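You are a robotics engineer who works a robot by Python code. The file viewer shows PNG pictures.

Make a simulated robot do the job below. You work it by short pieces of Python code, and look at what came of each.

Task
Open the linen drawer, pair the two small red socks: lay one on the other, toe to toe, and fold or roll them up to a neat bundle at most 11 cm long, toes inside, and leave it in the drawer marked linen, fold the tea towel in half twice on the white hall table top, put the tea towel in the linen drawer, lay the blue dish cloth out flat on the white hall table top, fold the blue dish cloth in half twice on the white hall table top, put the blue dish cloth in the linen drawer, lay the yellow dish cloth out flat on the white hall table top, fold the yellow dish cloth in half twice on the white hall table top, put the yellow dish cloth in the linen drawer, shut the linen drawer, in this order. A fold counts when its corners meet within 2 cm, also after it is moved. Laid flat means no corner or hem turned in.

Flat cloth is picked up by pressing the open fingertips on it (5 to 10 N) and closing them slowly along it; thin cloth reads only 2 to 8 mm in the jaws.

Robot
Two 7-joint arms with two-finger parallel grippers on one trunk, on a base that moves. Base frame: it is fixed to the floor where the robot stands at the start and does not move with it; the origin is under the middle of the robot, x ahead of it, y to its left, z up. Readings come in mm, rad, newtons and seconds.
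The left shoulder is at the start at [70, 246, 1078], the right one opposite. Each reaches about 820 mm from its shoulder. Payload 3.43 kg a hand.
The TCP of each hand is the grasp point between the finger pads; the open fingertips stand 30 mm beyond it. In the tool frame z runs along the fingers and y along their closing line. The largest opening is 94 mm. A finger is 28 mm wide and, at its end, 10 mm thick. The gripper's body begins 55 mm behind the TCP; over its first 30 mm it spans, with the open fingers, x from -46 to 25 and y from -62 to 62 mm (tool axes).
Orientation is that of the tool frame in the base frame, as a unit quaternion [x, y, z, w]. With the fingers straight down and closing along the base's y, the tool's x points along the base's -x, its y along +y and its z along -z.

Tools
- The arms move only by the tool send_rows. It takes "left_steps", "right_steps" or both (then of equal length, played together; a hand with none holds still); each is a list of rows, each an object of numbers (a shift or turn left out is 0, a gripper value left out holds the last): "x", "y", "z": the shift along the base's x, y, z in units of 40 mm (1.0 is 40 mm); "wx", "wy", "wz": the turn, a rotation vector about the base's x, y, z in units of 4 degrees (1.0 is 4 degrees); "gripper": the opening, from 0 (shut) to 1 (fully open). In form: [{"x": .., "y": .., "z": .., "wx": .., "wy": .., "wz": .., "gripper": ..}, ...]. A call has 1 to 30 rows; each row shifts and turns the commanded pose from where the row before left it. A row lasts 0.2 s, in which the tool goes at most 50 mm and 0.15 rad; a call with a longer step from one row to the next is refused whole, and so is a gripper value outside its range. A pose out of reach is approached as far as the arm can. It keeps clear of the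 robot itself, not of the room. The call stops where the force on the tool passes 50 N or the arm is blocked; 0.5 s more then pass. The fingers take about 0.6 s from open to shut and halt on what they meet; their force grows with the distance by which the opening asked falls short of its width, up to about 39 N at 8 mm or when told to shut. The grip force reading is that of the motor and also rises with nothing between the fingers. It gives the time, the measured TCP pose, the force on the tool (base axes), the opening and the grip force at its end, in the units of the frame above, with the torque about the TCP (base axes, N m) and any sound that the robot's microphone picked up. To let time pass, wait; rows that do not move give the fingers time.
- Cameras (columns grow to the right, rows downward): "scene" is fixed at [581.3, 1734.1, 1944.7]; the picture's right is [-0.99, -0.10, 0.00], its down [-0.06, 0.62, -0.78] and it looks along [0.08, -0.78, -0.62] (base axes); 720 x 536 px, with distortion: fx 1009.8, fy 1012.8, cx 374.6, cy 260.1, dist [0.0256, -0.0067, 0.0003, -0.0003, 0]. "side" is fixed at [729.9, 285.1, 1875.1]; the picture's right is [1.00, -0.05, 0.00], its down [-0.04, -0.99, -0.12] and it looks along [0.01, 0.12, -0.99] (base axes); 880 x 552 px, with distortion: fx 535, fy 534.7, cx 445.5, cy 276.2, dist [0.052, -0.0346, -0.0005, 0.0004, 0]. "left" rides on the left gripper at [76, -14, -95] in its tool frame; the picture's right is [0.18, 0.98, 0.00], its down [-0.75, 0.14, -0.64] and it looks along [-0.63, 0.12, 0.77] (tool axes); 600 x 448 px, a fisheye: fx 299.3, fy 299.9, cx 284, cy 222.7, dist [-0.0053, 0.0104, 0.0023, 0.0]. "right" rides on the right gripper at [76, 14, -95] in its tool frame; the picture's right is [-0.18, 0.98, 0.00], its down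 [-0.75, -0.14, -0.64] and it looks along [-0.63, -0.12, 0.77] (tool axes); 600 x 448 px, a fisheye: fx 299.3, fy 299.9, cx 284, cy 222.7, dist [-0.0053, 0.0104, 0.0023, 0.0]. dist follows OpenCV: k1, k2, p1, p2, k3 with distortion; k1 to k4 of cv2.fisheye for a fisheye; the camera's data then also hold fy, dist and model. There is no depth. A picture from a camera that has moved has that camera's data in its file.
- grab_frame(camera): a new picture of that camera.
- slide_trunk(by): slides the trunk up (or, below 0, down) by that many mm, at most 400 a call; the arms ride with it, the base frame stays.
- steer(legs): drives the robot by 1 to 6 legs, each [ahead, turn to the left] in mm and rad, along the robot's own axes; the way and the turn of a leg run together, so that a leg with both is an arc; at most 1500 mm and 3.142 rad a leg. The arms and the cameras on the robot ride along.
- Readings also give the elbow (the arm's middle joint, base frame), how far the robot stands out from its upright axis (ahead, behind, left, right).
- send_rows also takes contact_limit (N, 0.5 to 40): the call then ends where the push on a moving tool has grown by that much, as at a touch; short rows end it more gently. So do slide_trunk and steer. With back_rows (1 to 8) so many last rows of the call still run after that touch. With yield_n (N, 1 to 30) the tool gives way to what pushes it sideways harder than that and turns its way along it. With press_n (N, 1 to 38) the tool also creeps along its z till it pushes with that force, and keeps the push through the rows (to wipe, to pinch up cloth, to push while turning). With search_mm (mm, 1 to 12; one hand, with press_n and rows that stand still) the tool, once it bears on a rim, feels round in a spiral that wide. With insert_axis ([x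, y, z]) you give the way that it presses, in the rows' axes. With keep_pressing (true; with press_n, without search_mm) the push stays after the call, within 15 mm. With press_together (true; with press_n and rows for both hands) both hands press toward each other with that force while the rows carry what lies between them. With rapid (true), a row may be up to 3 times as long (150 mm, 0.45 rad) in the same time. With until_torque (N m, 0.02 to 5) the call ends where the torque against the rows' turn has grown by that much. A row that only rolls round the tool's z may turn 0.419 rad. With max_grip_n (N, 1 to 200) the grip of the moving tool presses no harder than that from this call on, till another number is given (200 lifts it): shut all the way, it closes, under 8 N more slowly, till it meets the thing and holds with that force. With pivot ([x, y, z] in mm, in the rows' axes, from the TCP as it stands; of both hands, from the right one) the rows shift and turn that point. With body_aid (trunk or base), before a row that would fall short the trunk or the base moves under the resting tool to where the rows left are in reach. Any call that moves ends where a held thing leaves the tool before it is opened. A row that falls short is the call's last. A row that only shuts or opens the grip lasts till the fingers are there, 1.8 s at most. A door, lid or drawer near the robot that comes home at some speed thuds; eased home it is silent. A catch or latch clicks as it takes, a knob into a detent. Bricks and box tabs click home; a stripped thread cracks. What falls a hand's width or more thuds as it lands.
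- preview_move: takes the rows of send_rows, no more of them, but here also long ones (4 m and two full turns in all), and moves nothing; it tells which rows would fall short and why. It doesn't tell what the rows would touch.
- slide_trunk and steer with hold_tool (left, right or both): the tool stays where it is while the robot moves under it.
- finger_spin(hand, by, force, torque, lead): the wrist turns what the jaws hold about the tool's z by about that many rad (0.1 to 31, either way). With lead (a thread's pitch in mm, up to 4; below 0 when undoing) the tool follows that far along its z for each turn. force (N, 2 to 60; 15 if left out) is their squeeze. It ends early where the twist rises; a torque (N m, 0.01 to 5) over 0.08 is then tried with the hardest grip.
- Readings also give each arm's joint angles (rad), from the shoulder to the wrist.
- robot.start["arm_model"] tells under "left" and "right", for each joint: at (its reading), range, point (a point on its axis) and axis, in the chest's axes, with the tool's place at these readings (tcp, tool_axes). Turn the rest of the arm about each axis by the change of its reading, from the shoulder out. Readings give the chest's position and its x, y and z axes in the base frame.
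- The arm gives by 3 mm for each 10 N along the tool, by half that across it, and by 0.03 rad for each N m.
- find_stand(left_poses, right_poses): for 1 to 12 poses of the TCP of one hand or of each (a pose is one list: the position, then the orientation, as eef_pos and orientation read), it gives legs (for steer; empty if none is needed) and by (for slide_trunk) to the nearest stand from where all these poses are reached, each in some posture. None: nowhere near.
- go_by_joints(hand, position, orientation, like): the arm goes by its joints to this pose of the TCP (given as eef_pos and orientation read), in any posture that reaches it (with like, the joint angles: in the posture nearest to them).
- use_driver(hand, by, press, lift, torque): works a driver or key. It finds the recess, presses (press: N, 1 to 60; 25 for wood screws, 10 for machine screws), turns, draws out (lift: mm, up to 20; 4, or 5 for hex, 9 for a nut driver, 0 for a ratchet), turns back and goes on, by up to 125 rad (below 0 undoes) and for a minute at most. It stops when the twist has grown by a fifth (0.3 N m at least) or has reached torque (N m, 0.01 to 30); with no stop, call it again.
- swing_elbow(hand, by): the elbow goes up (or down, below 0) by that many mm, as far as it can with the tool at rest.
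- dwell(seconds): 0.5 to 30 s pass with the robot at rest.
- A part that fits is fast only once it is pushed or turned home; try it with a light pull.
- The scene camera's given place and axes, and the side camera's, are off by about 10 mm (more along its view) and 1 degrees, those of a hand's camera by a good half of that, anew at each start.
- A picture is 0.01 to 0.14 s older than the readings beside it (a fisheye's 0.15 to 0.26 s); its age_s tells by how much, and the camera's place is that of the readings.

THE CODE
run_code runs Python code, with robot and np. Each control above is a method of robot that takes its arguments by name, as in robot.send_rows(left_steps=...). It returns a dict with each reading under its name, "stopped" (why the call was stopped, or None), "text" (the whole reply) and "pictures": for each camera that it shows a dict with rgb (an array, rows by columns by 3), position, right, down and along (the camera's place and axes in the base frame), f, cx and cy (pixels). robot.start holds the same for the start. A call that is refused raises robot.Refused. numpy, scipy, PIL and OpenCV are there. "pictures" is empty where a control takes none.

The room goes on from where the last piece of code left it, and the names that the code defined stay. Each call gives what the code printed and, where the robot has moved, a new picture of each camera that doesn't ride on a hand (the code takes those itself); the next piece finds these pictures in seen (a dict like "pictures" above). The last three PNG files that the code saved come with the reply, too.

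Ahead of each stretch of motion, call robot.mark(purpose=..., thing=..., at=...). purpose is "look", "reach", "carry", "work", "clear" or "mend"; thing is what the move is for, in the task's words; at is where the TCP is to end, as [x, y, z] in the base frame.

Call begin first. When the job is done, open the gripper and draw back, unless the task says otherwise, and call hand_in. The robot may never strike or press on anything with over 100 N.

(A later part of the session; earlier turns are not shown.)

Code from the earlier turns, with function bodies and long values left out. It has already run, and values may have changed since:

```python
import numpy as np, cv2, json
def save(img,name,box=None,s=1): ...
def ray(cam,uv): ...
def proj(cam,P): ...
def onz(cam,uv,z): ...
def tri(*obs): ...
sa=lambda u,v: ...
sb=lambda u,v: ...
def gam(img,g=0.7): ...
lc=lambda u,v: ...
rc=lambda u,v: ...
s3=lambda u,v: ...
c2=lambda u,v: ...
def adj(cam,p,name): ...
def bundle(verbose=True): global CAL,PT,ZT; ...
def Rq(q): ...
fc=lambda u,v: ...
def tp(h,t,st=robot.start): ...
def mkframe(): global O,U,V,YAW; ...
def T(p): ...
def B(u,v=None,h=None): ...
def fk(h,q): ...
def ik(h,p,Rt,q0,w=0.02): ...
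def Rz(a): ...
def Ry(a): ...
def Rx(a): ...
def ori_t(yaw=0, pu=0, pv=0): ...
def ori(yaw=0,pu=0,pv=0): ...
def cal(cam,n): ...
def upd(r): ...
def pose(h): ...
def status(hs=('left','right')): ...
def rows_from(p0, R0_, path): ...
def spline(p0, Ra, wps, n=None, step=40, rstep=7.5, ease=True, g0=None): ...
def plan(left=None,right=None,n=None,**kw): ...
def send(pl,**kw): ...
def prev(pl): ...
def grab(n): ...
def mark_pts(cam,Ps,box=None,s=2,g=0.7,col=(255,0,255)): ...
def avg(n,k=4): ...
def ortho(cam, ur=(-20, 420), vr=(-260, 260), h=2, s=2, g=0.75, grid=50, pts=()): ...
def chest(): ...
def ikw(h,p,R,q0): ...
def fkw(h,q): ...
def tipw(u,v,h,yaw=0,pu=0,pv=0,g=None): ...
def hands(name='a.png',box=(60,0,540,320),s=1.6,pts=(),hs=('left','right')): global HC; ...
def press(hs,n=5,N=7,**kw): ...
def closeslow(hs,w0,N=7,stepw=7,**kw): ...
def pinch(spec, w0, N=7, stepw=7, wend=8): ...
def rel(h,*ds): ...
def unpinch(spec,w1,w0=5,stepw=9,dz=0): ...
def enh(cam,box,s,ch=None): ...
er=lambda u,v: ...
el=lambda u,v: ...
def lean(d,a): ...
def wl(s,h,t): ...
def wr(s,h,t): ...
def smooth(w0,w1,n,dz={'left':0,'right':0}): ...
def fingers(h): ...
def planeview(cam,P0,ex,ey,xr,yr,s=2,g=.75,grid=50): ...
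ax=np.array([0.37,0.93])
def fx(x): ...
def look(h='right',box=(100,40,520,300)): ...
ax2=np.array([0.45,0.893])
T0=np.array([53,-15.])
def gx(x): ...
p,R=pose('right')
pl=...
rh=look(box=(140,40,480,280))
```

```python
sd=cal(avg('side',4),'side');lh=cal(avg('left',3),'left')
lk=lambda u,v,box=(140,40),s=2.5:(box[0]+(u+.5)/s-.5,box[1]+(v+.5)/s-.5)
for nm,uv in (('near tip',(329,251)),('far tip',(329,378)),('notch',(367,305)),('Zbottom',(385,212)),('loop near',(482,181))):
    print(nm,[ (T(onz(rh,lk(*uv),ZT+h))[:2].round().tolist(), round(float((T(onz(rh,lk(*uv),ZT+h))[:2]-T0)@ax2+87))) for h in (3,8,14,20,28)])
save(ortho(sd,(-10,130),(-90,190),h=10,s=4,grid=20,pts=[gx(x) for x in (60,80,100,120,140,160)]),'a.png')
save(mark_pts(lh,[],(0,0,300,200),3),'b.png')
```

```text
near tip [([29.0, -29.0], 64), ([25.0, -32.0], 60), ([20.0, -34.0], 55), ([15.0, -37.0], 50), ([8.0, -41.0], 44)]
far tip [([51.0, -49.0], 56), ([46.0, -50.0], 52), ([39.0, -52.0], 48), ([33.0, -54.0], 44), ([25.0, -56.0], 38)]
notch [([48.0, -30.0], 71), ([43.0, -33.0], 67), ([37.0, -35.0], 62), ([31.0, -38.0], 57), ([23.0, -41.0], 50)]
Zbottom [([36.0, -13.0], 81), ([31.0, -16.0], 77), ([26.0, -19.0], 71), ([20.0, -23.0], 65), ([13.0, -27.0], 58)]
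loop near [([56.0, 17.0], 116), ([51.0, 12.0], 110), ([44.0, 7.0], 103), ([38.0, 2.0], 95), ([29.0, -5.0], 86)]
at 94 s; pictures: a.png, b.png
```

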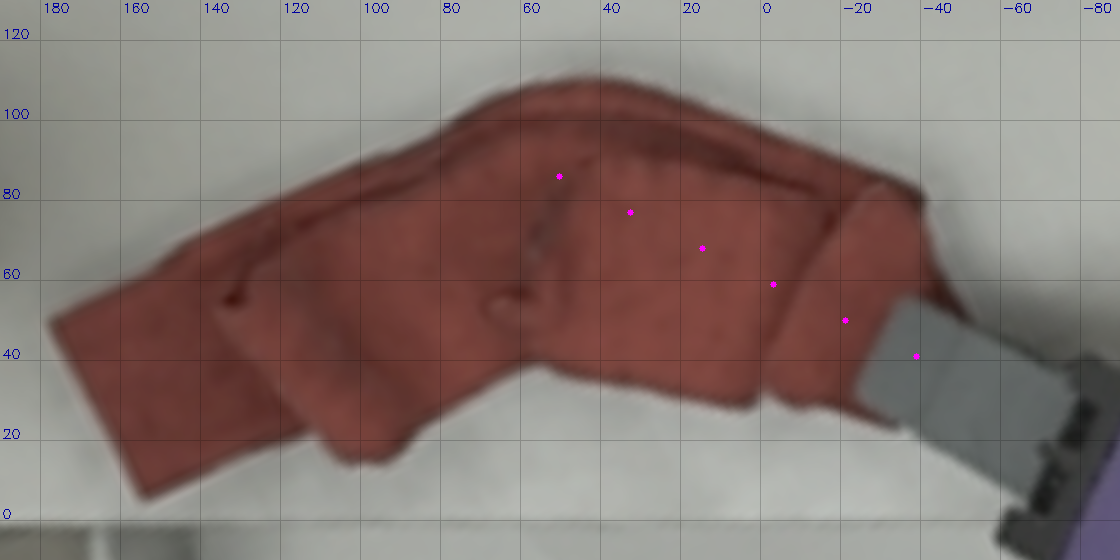

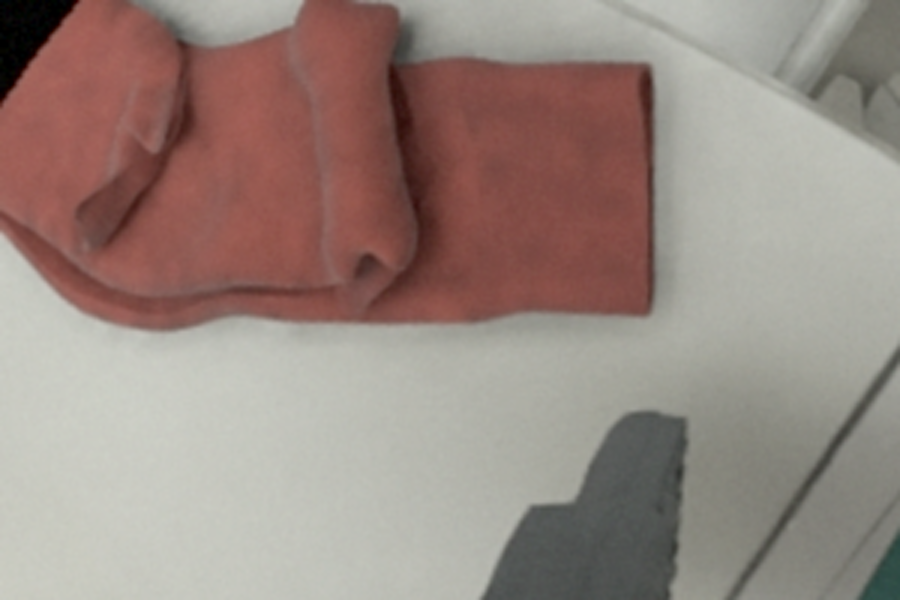

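```python
at_=np.array([0.57,0.82]);TC=np.array([37,-42.])+at_*9
robot.mark(purpose='mend',thing='red socks, lower toe',at=tipw(*TC,10,-125,**lean(at_,25))[0].tolist())
pl=plan(right=[tipw(*gx(45),45,-55,**lean(ax2,38),g=64),tipw(*(TC-at_*8),48,-115,**lean(at_,26)),tipw(*TC,11,-125,**lean(at_,25))],step=25,rstep=8)
prev(pl);send(pl);status(['right'])
rh=look(box=(100,40,520,300))
```

```text
15 rows: every row is in reach
right tcp [ 35.5 -44.   37.5] tip [ 42.7 -33.7  10.2] z [ 0.24  0.34 -0.91] x [0.52 0.75 0.42] F [ 0.4 -0.   0.4] w 64.4 g 0.2 q [0.98 0.96 1.72 2.34 0.52 1.37 0.05]
t 97.3 stopped None chest [-335.   35.  331.]
at 97 s; pictures: scene, side, a.png, b.png
```

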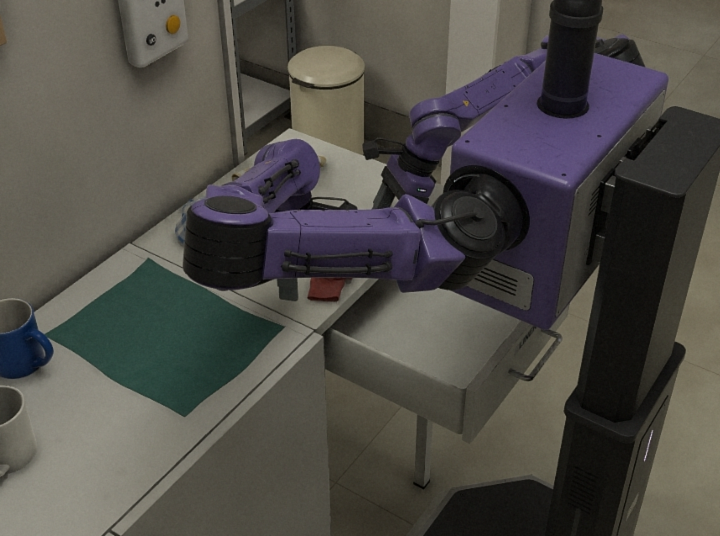

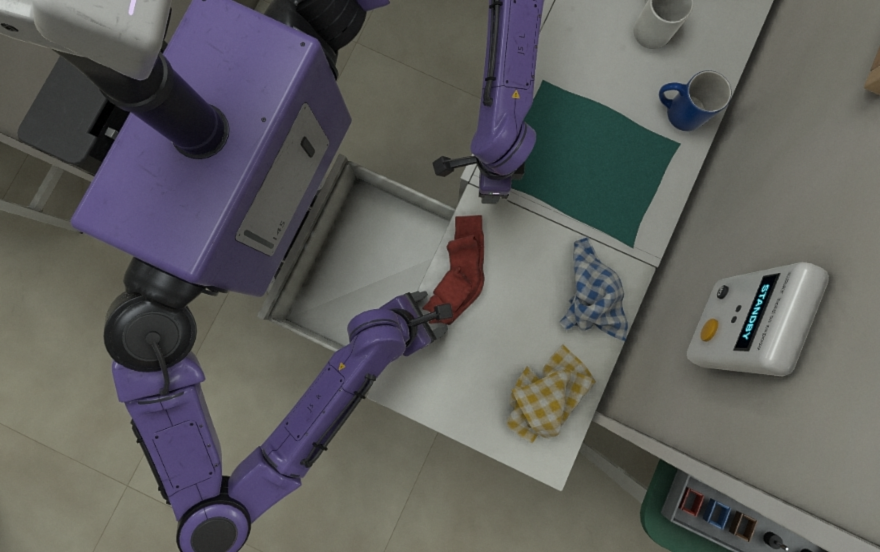

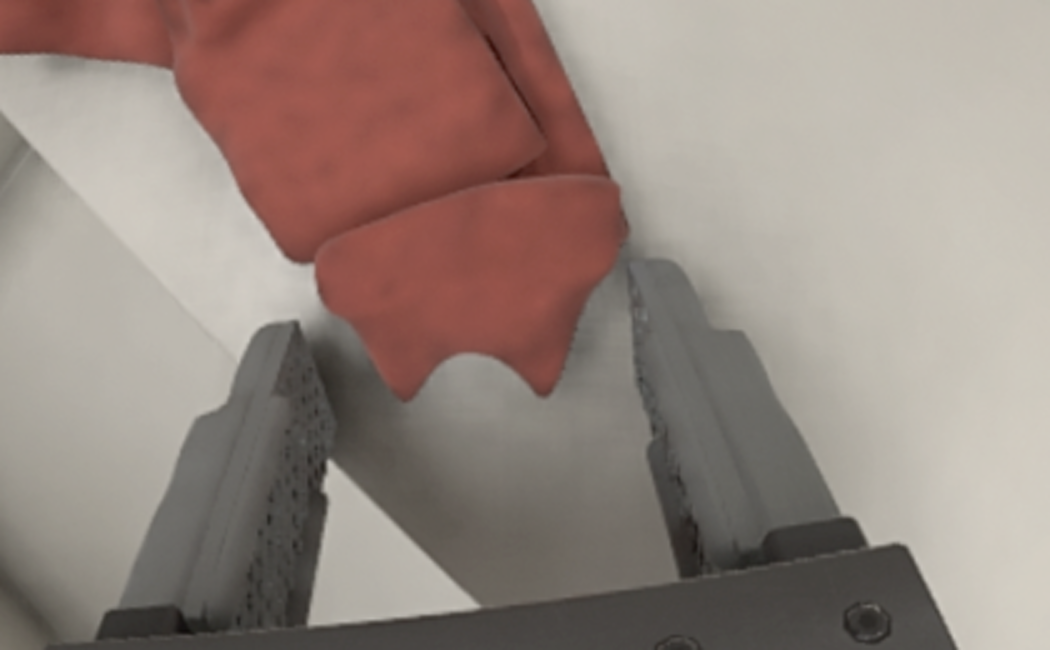

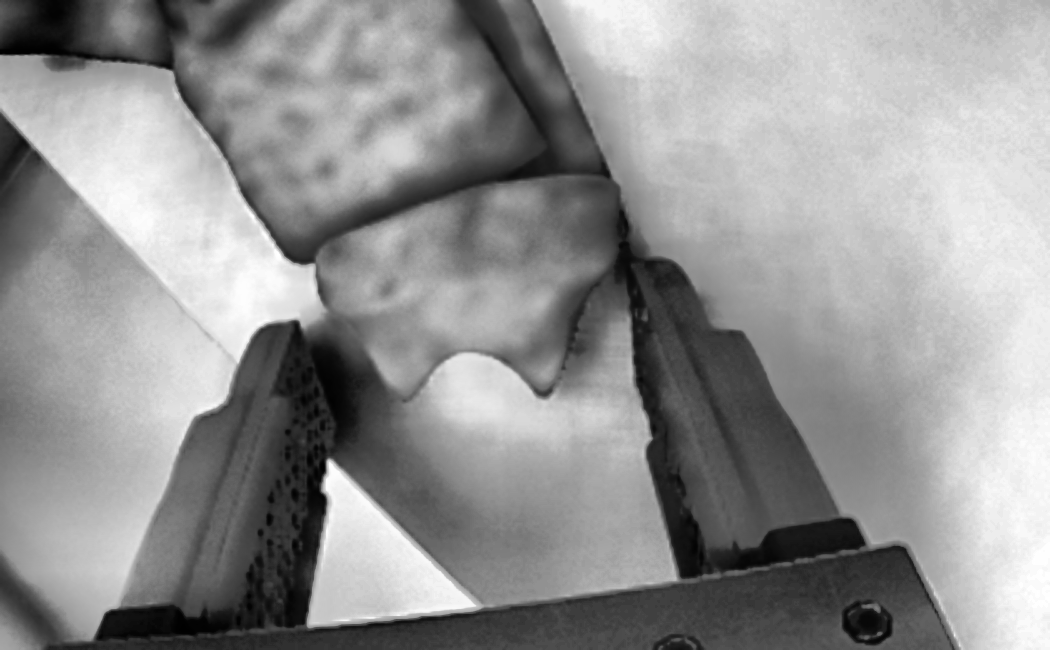

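```python
pl=plan(right=[tipw(*TC,7.5,-125,**lean(at_,16))],n=2)
pl['right_steps']+=[{'gripper':w/94} for w in (46,32,18,0,0)]
send(pl);status(['right'])
rh=look(box=(100,40,520,300))
```

```text
right tcp [ 37.1 -41.7  36.5] tip [ 41.9 -34.9   7.6] z [ 0.16  0.23 -0.96] x [0.55 0.79 0.28] F [0.3 0.3 0. ] w 3.6 g 38.4 q [ 1.06  0.85  1.69  2.27  0.56  1.58 -0.01]
t 105.0 stopped None chest [-335.   35.  329.]
at 105 s; pictures: scene, side, a.png, b.png
```

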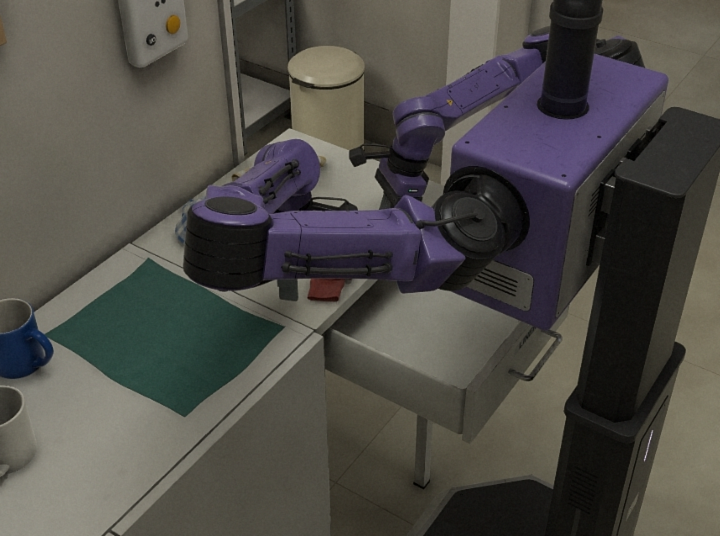

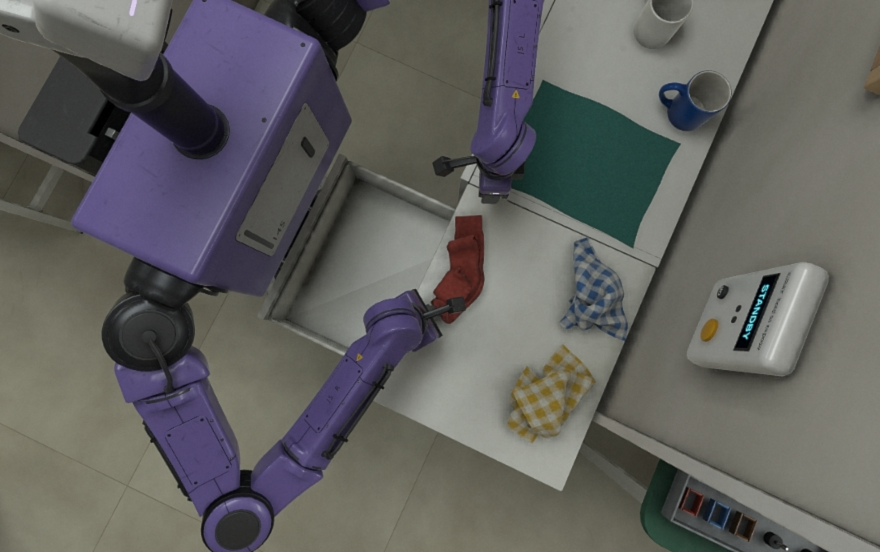

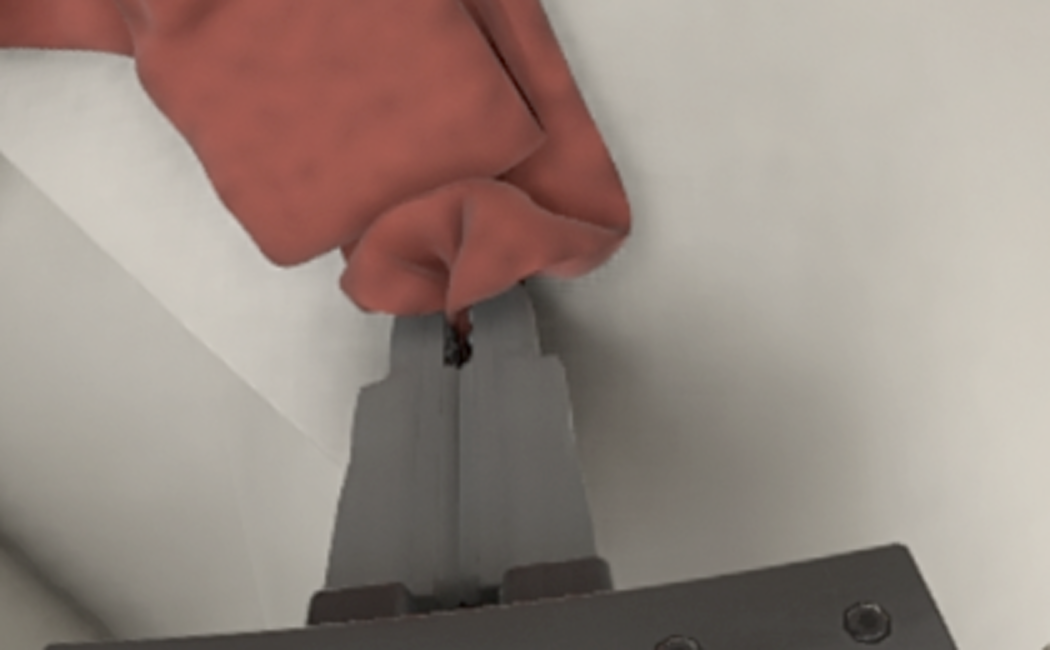

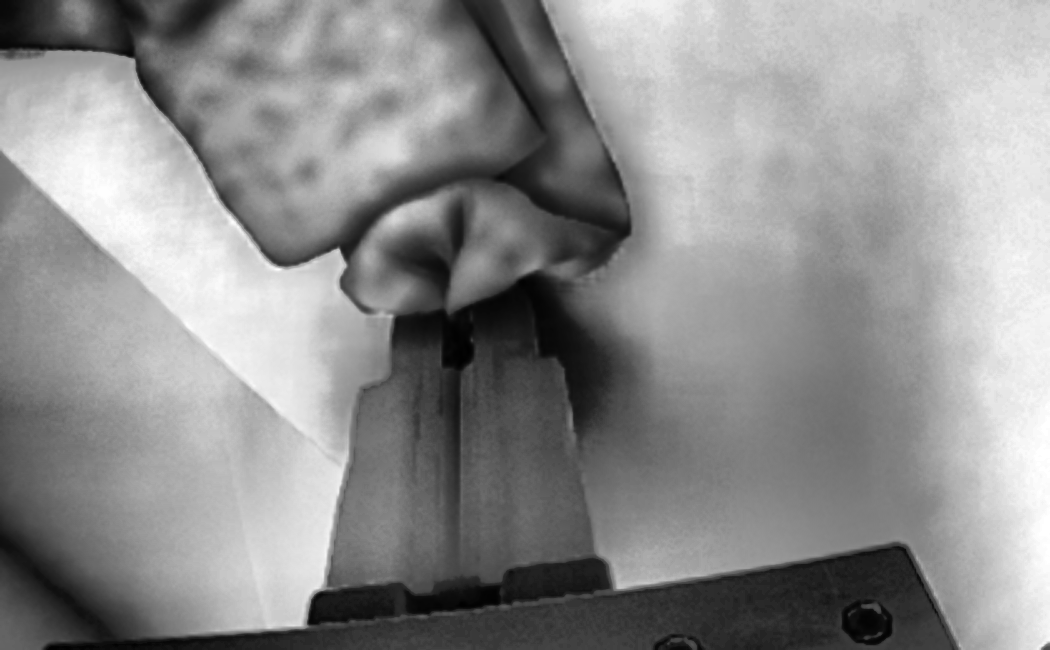

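```python
robot.mark(purpose='work',thing='red socks, toe fold',at=tipw(70,44,32,-112,**lean(ax,-30))[0].tolist())
pl=plan(right=[tipw(46,-30,42,-122,**lean(at_,8)),tipw(58,-2,64,-116,**lean(ax,-10)),tipw(68,32,50,-112,**lean(ax,-25)),tipw(71,46,32,-112,**lean(ax,-30))],left=[tipw(30,275,70,22)],step=14,rstep=6)
prev(pl)
```

```text
13 rows: every row is in reach
at 105 s; pictures: scene, side
```

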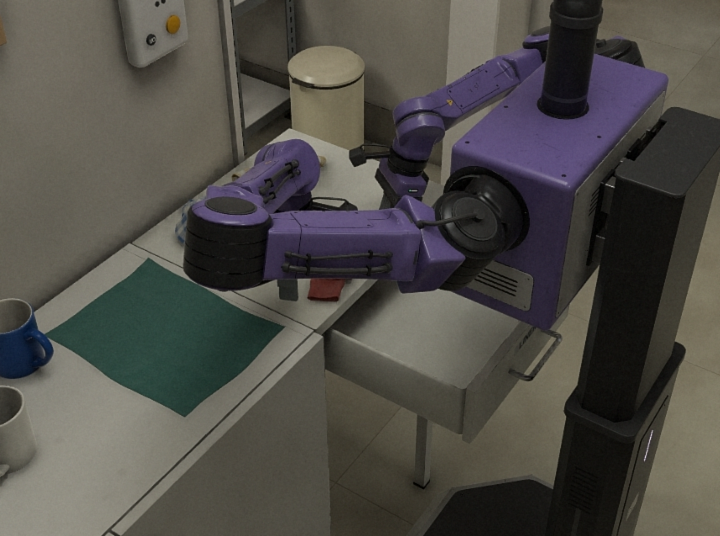

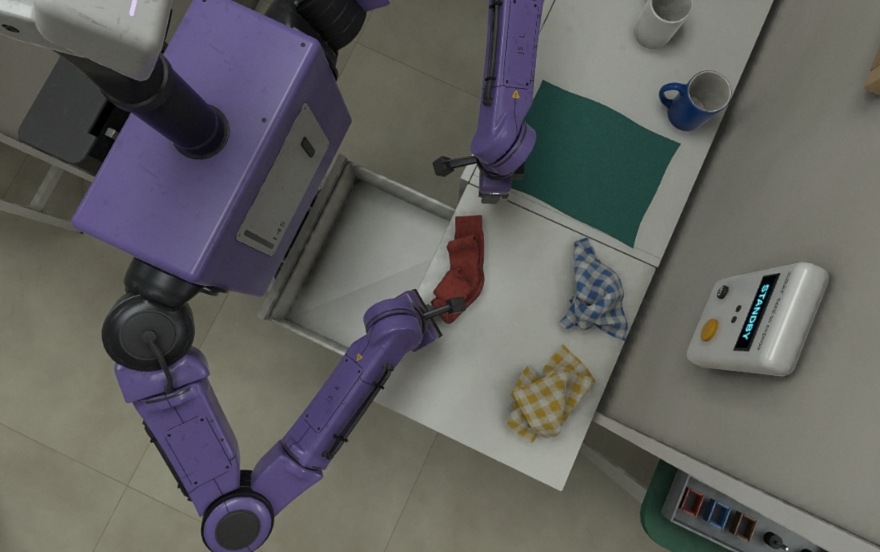

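```python
pl=plan(right=[tipw(44,-32,40,-122,**lean(at_,8)),tipw(55,-8,60,-116,**lean(ax,-10)),tipw(64,20,50,-112,**lean(ax,-25)),tipw(68,33,34,-112,**lean(ax,-30))],left=[tipw(30,275,70,22)],step=14,rstep=6)
send(pl);status(['right'])
rh=look(box=(100,40,520,300))
```

```text
right tcp [73.6 47.3 60.3] tip [68.2 33.4 34.3] z [-0.18 -0.47 -0.87] x [ 0.33  0.8  -0.5 ] F [-1.  -1.4  1.8] w 3.6 g 39.2 q [ 1.54 -0.02  1.3   1.38  0.87  2.28 -0.62]
t 107.8 stopped None chest [-335.   35.  329.]
at 108 s; pictures: scene, side, a.png, b.png
```

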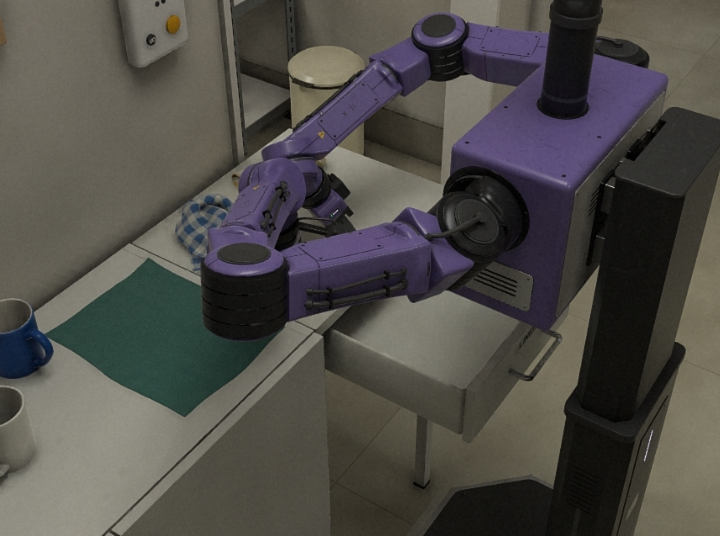

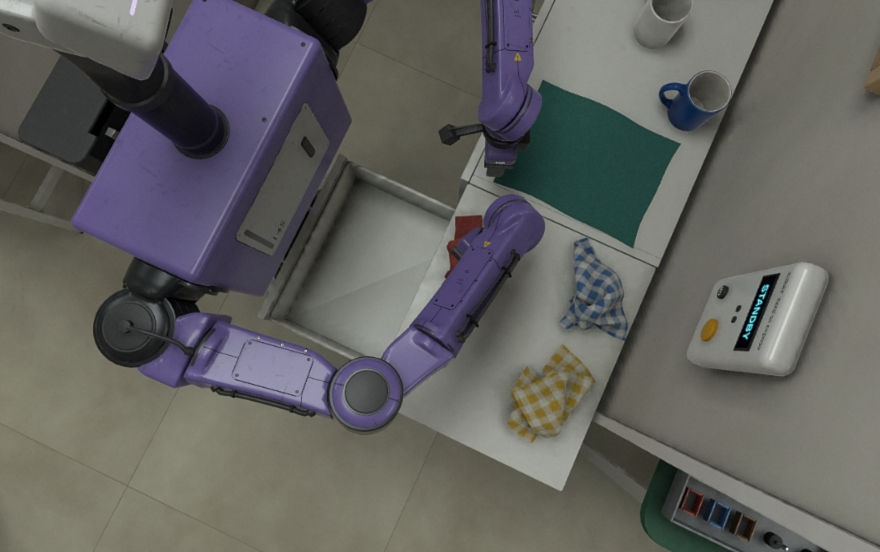

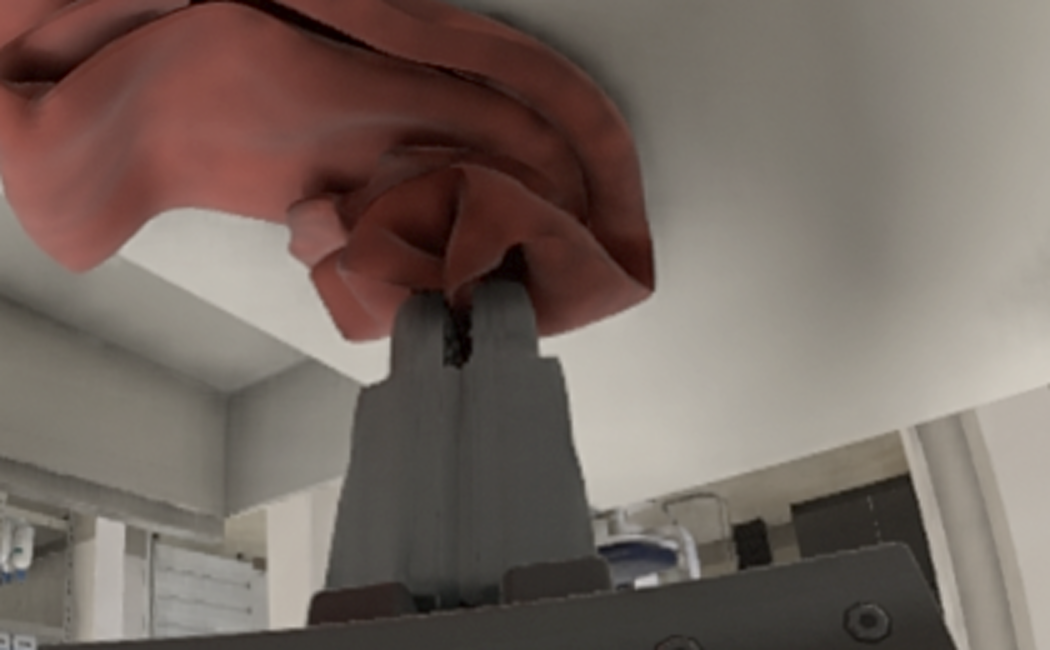

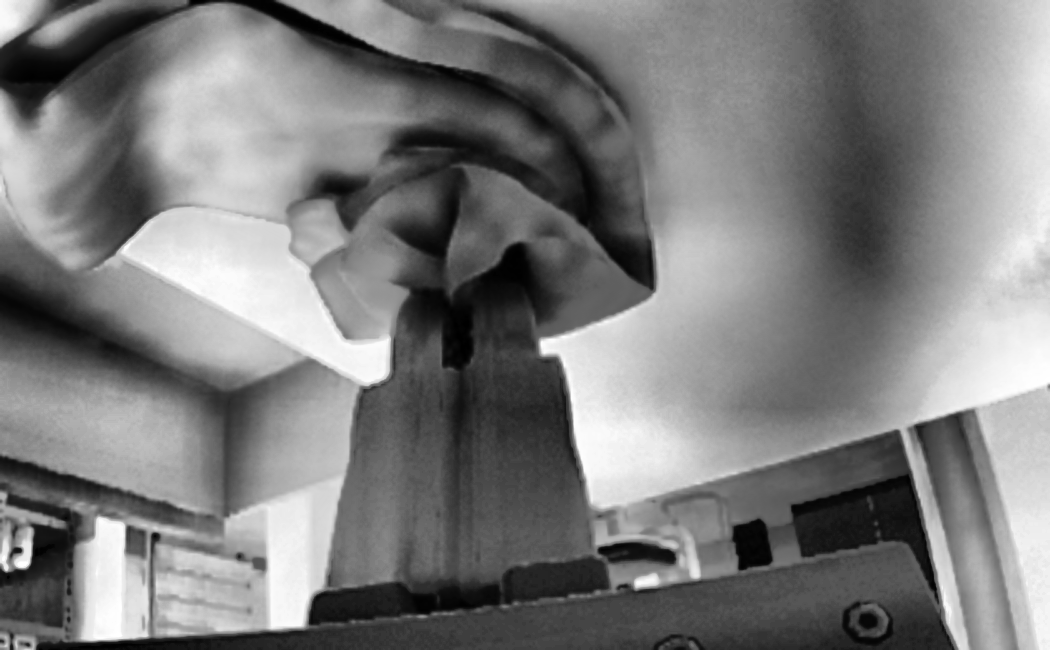

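```python
robot.mark(purpose='clear',thing='red socks',at=B(60,-150,120).tolist())
send({'right_steps':[{'gripper':14/94}]})
pl=plan(right=[tipw(76,54,36,-112,**lean(ax,-30)),tipw(82,68,62,-112,**lean(ax,-24),g=60),tipw(85,-20,100,-95,**lean(ax,-5)),tipw(80,-190,95,-70)],step=30,rstep=8)
prev(pl);send(pl);status(['right'])
sd=cal(avg('side',4),'side');lh=cal(avg('left',3),'left');rh=cal(avg('right',3),'right')
save(ortho(sd,(-10,130),(-70,200),h=14,s=4,grid=20),'a.png')
save(np.hstack([mark_pts(lh,[],(0,0,250,200),3),mark_pts(rh,[],(250,0,500,200),3)]),'b.png')
```

```text
13 rows: every row is in reach
right tcp [  79.9 -190.5  125.3] tip [  79.8 -190.4   95.3] z [-0.  0. -1.] x [-0.35  0.94  0.  ] F [-0.   0.3 -0.1] w 60.1 g 0.0 q [ 1.57  1.14  1.52  2.17  0.96  1.85 -1.48]
t 111.5 stopped None chest [-335.   34.  331.]
at 112 s; pictures: scene, side, a.png, b.png
```

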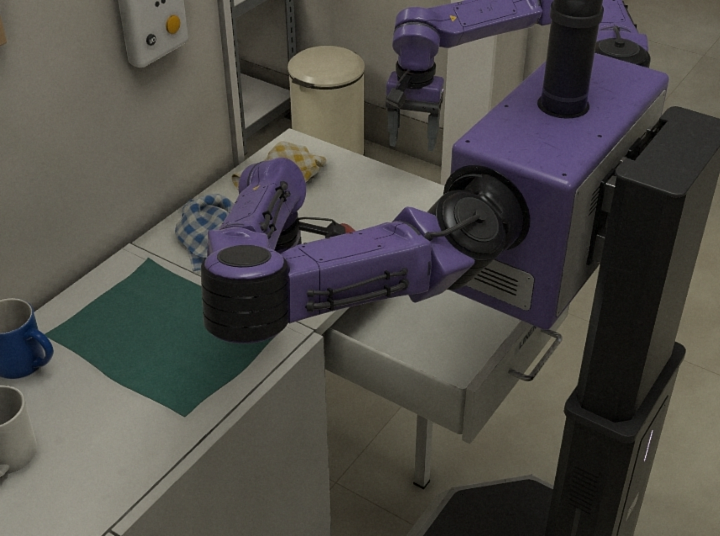

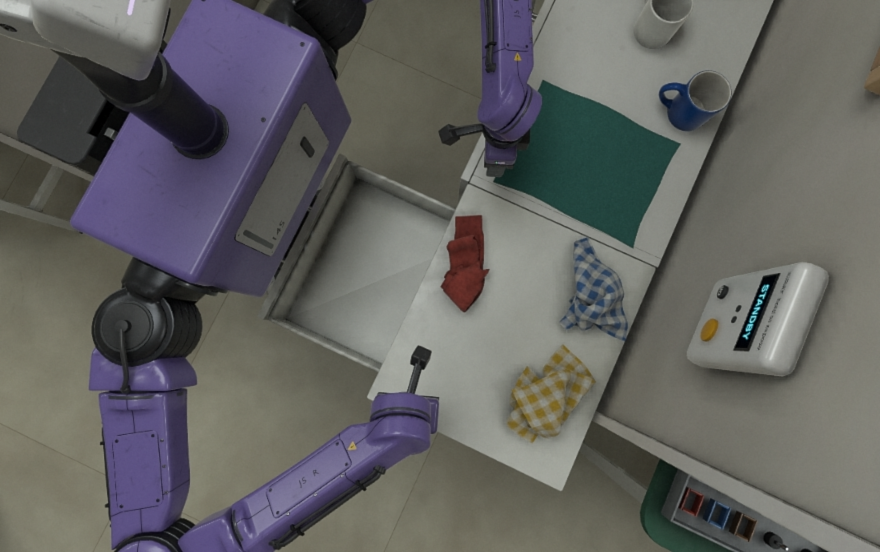

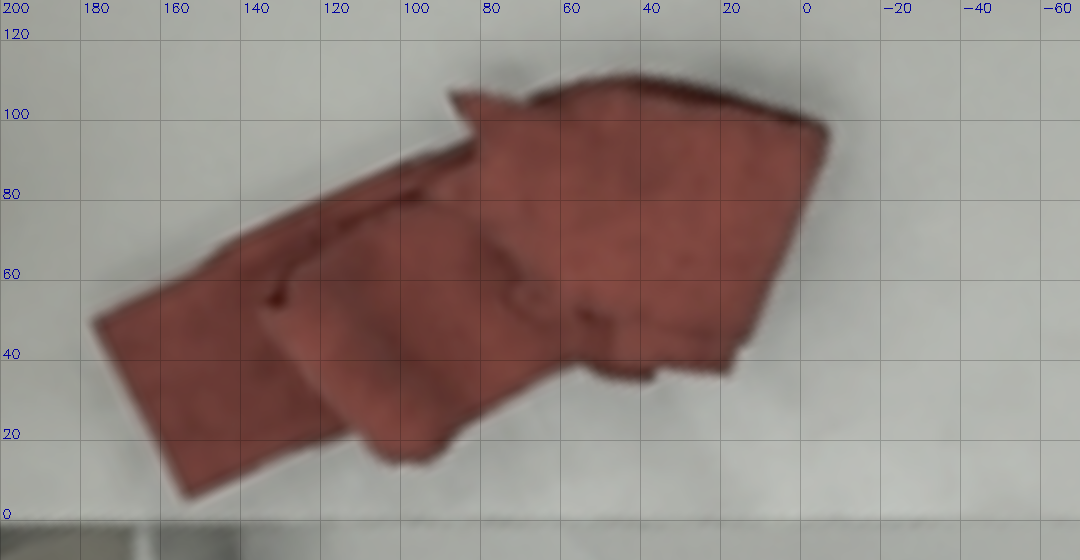

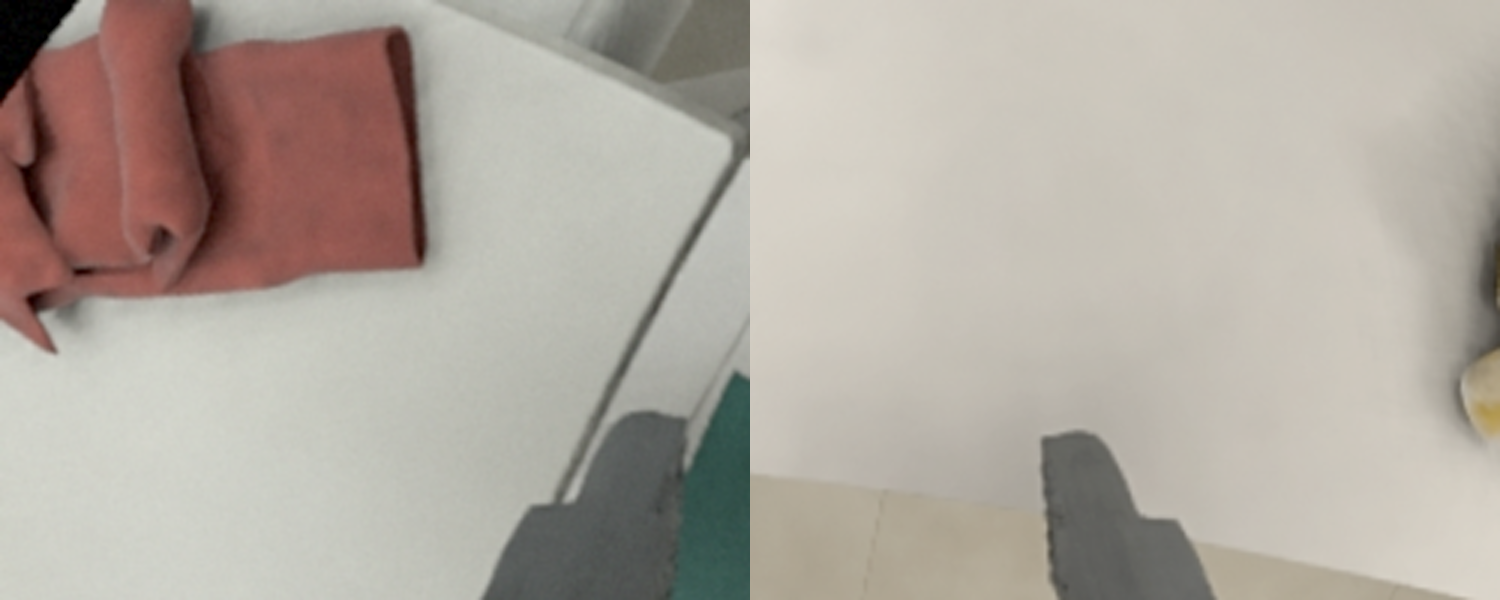

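```python
aL=np.array([0.47,-0.883])
robot.mark(purpose='reach',thing='cuff of the top red sock',at=B(43,112,43).tolist())
pl=plan(left=[tipw(42,135,58,28,g=42),tipw(43,113,40,28),tipw(43,112,13,28)],step=30)
send(pl);status(['left'])
lh=look('left',(100,40,520,300))
```

```text
left tcp [ 43.2 112.1  43.1] tip [ 43.2 111.9  13.1] z [-0.   -0.01 -1.  ] x [-0.88 -0.47  0.  ] F [-0.7 -0.7 -0.3] w 42.1 g 0.2 q [ 1.88  0.52  0.98  2.1  -1.2  -1.25  2.33]
t 113.6 stopped None chest [-335.   34.  330.]
at 114 s; pictures: scene, side, a.png, b.png
```

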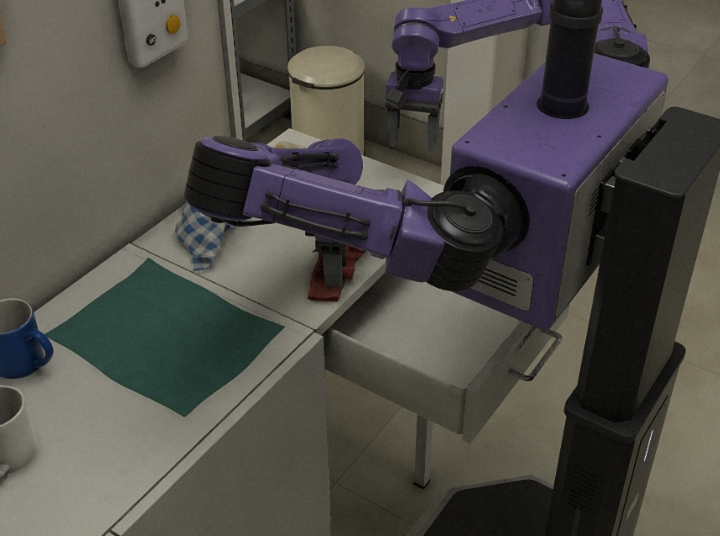

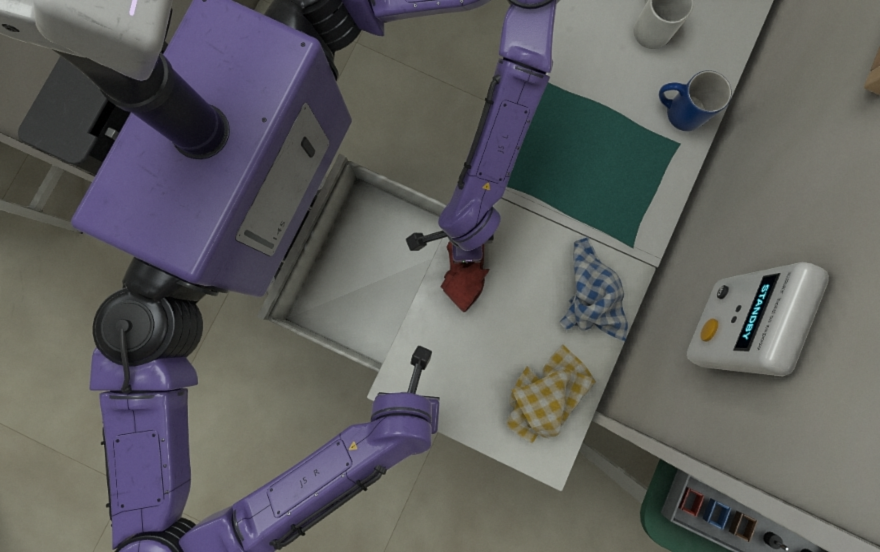

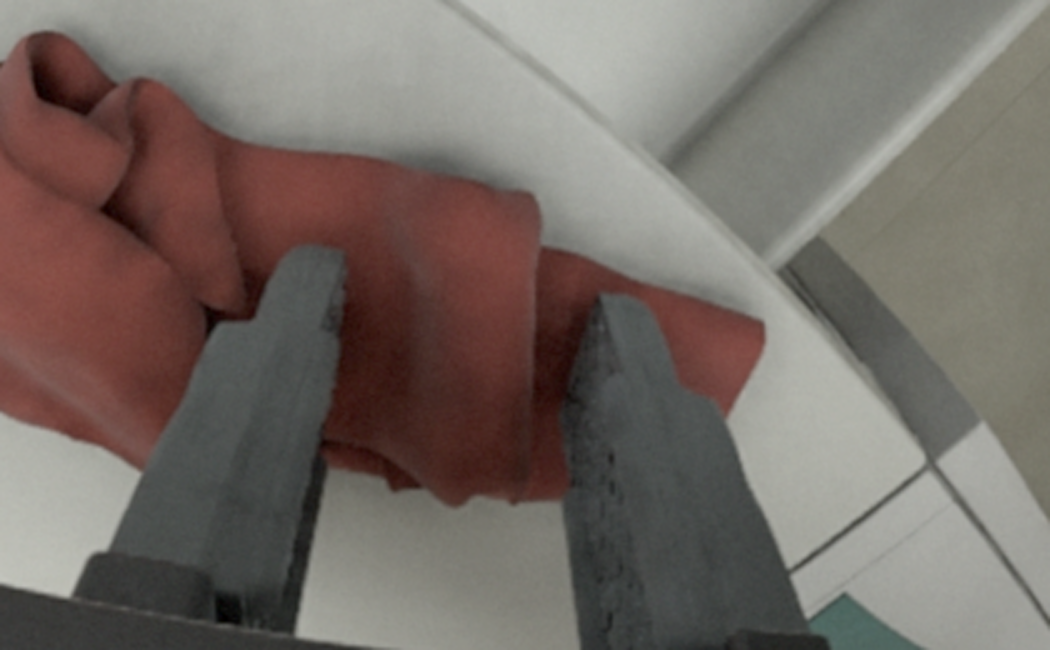

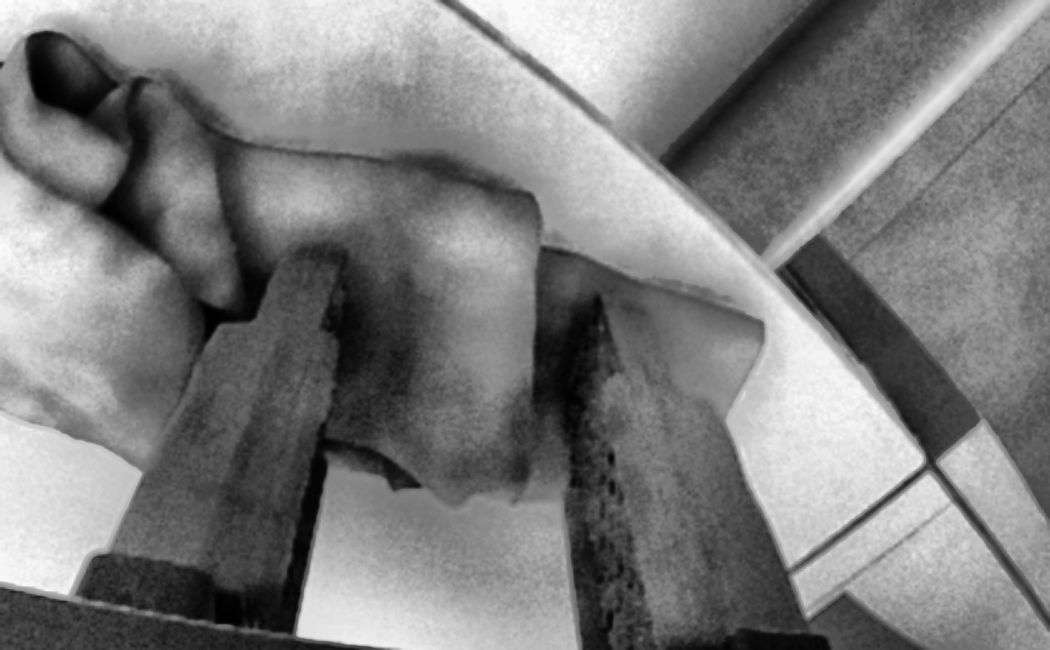

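```python
send({'left_steps':[{'gripper':w/94} for w in (30,18,0,0)]});status(['left'])
robot.mark(purpose='work',thing='red socks, cuff fold',at=B(70,48,68).tolist())
pl=plan(left=[tipw(48,104,36,24),tipw(62,78,52,8),tipw(70,48,40,-8)],step=12,rstep=6)
send(pl);status(['left'])
lh=look('left',(100,40,520,300))
```

```text
left tcp [ 43.1 112.2  43.1] tip [ 43.  112.1  13.1] z [-0.   -0.01 -1.  ] x [-0.88 -0.47  0.  ] F [ 0.7 -0.5 -0.7] w 4.3 g 33.7 q [ 1.88  0.52  0.98  2.1  -1.2  -1.25  2.33]
t 120.2 stopped None chest [-335.   34.  330.]
left tcp [70.2 48.  71. ] tip [70.3 48.1 41. ] z [ 0.  0. -1.] x [-0.99  0.13 -0.  ] F [-0.1 -0.2 -0.4] w 4.3 g 33.5 q [ 1.8   0.35  1.15  1.9  -1.07 -1.4   1.75]
t 122.5 stopped None chest [-335.   34.  331.]
at 123 s; pictures: scene, side, a.png, b.png
```

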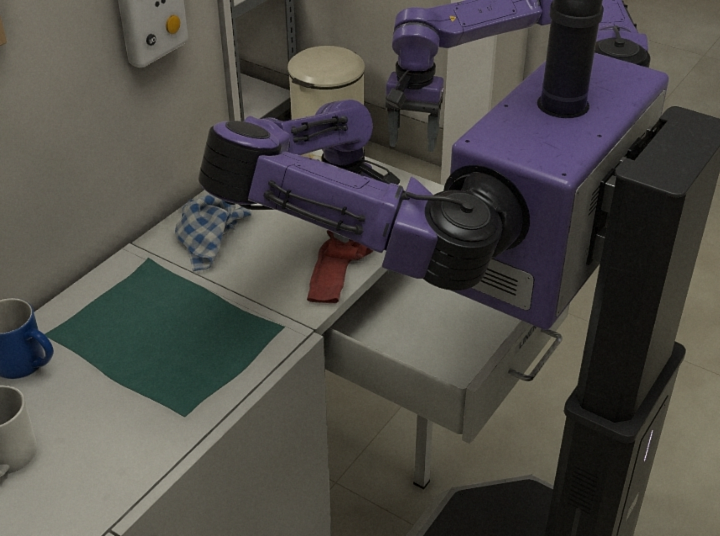

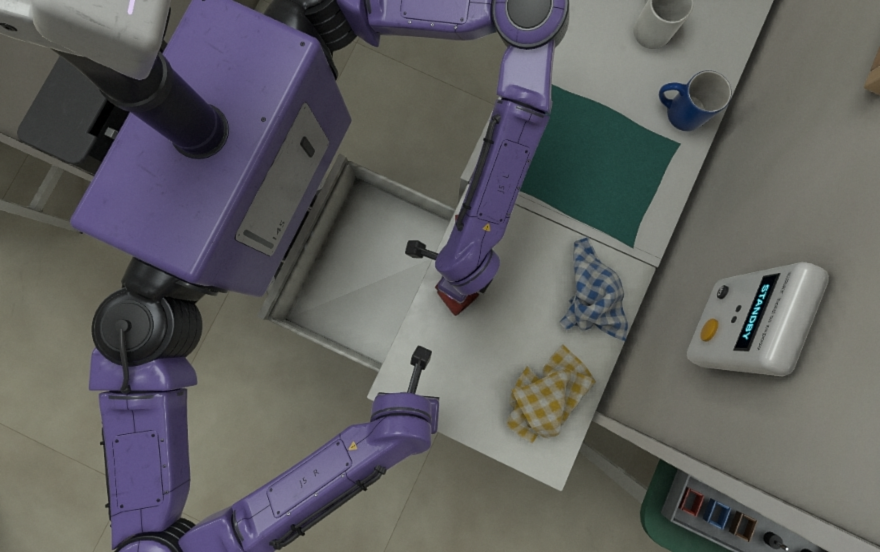

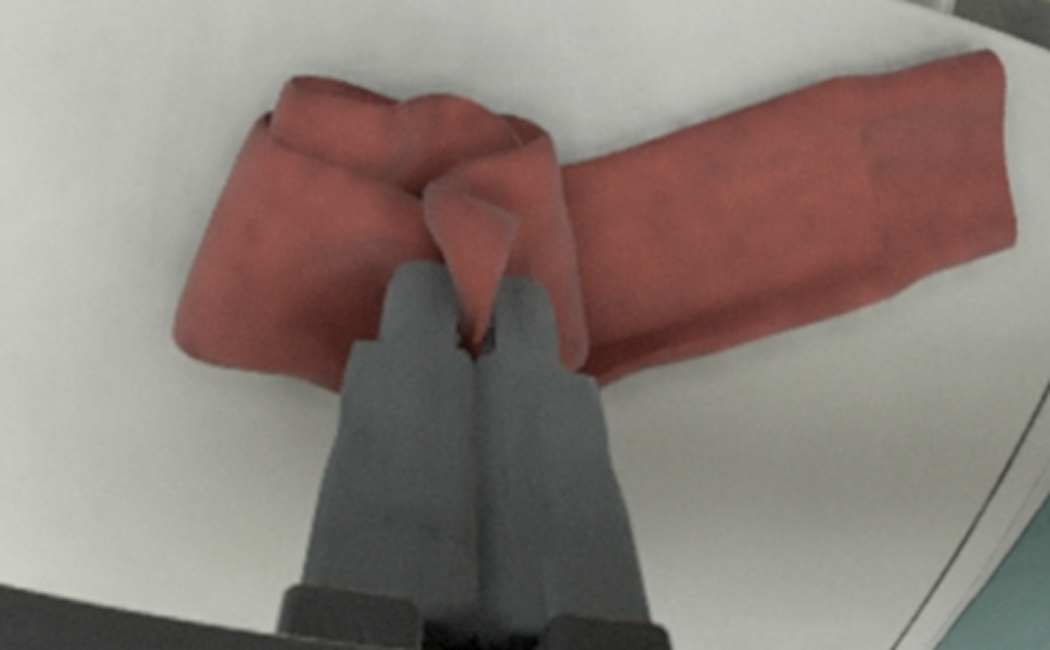

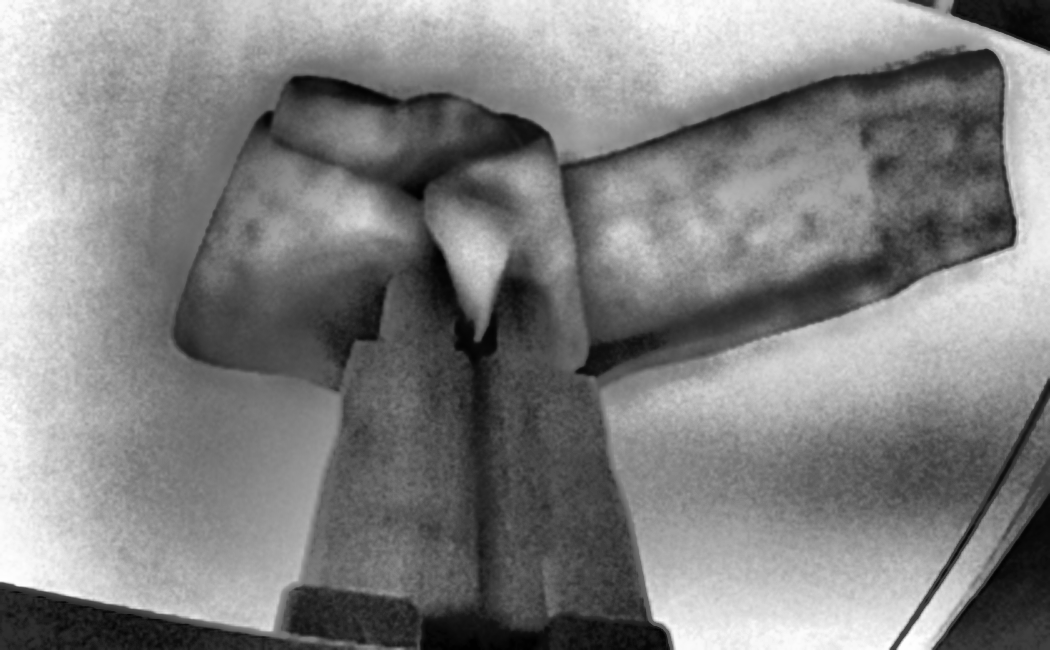

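```python
send({'left_steps':[{'gripper':15/94}]})
pl=plan(left=[tipw(69,20,38,-10),tipw(65,-8,38,-12)],step=11)
send(pl);status(['left'])
lh=look('left',(100,40,520,300))
```

```text
left tcp [65.3 -7.7 67.4] tip [65.1 -7.6 37.4] z [-0.01  0.   -1.  ] x [-0.98  0.21  0.01] F [-0.4 -0.2 -1.2] w 15.1 g 0.2 q [ 1.76  0.17  1.19  1.76 -1.02 -1.42  1.71]
t 129.6 stopped None chest [-335.   34.  330.]
at 130 s; pictures: scene, side, a.png, b.png
```

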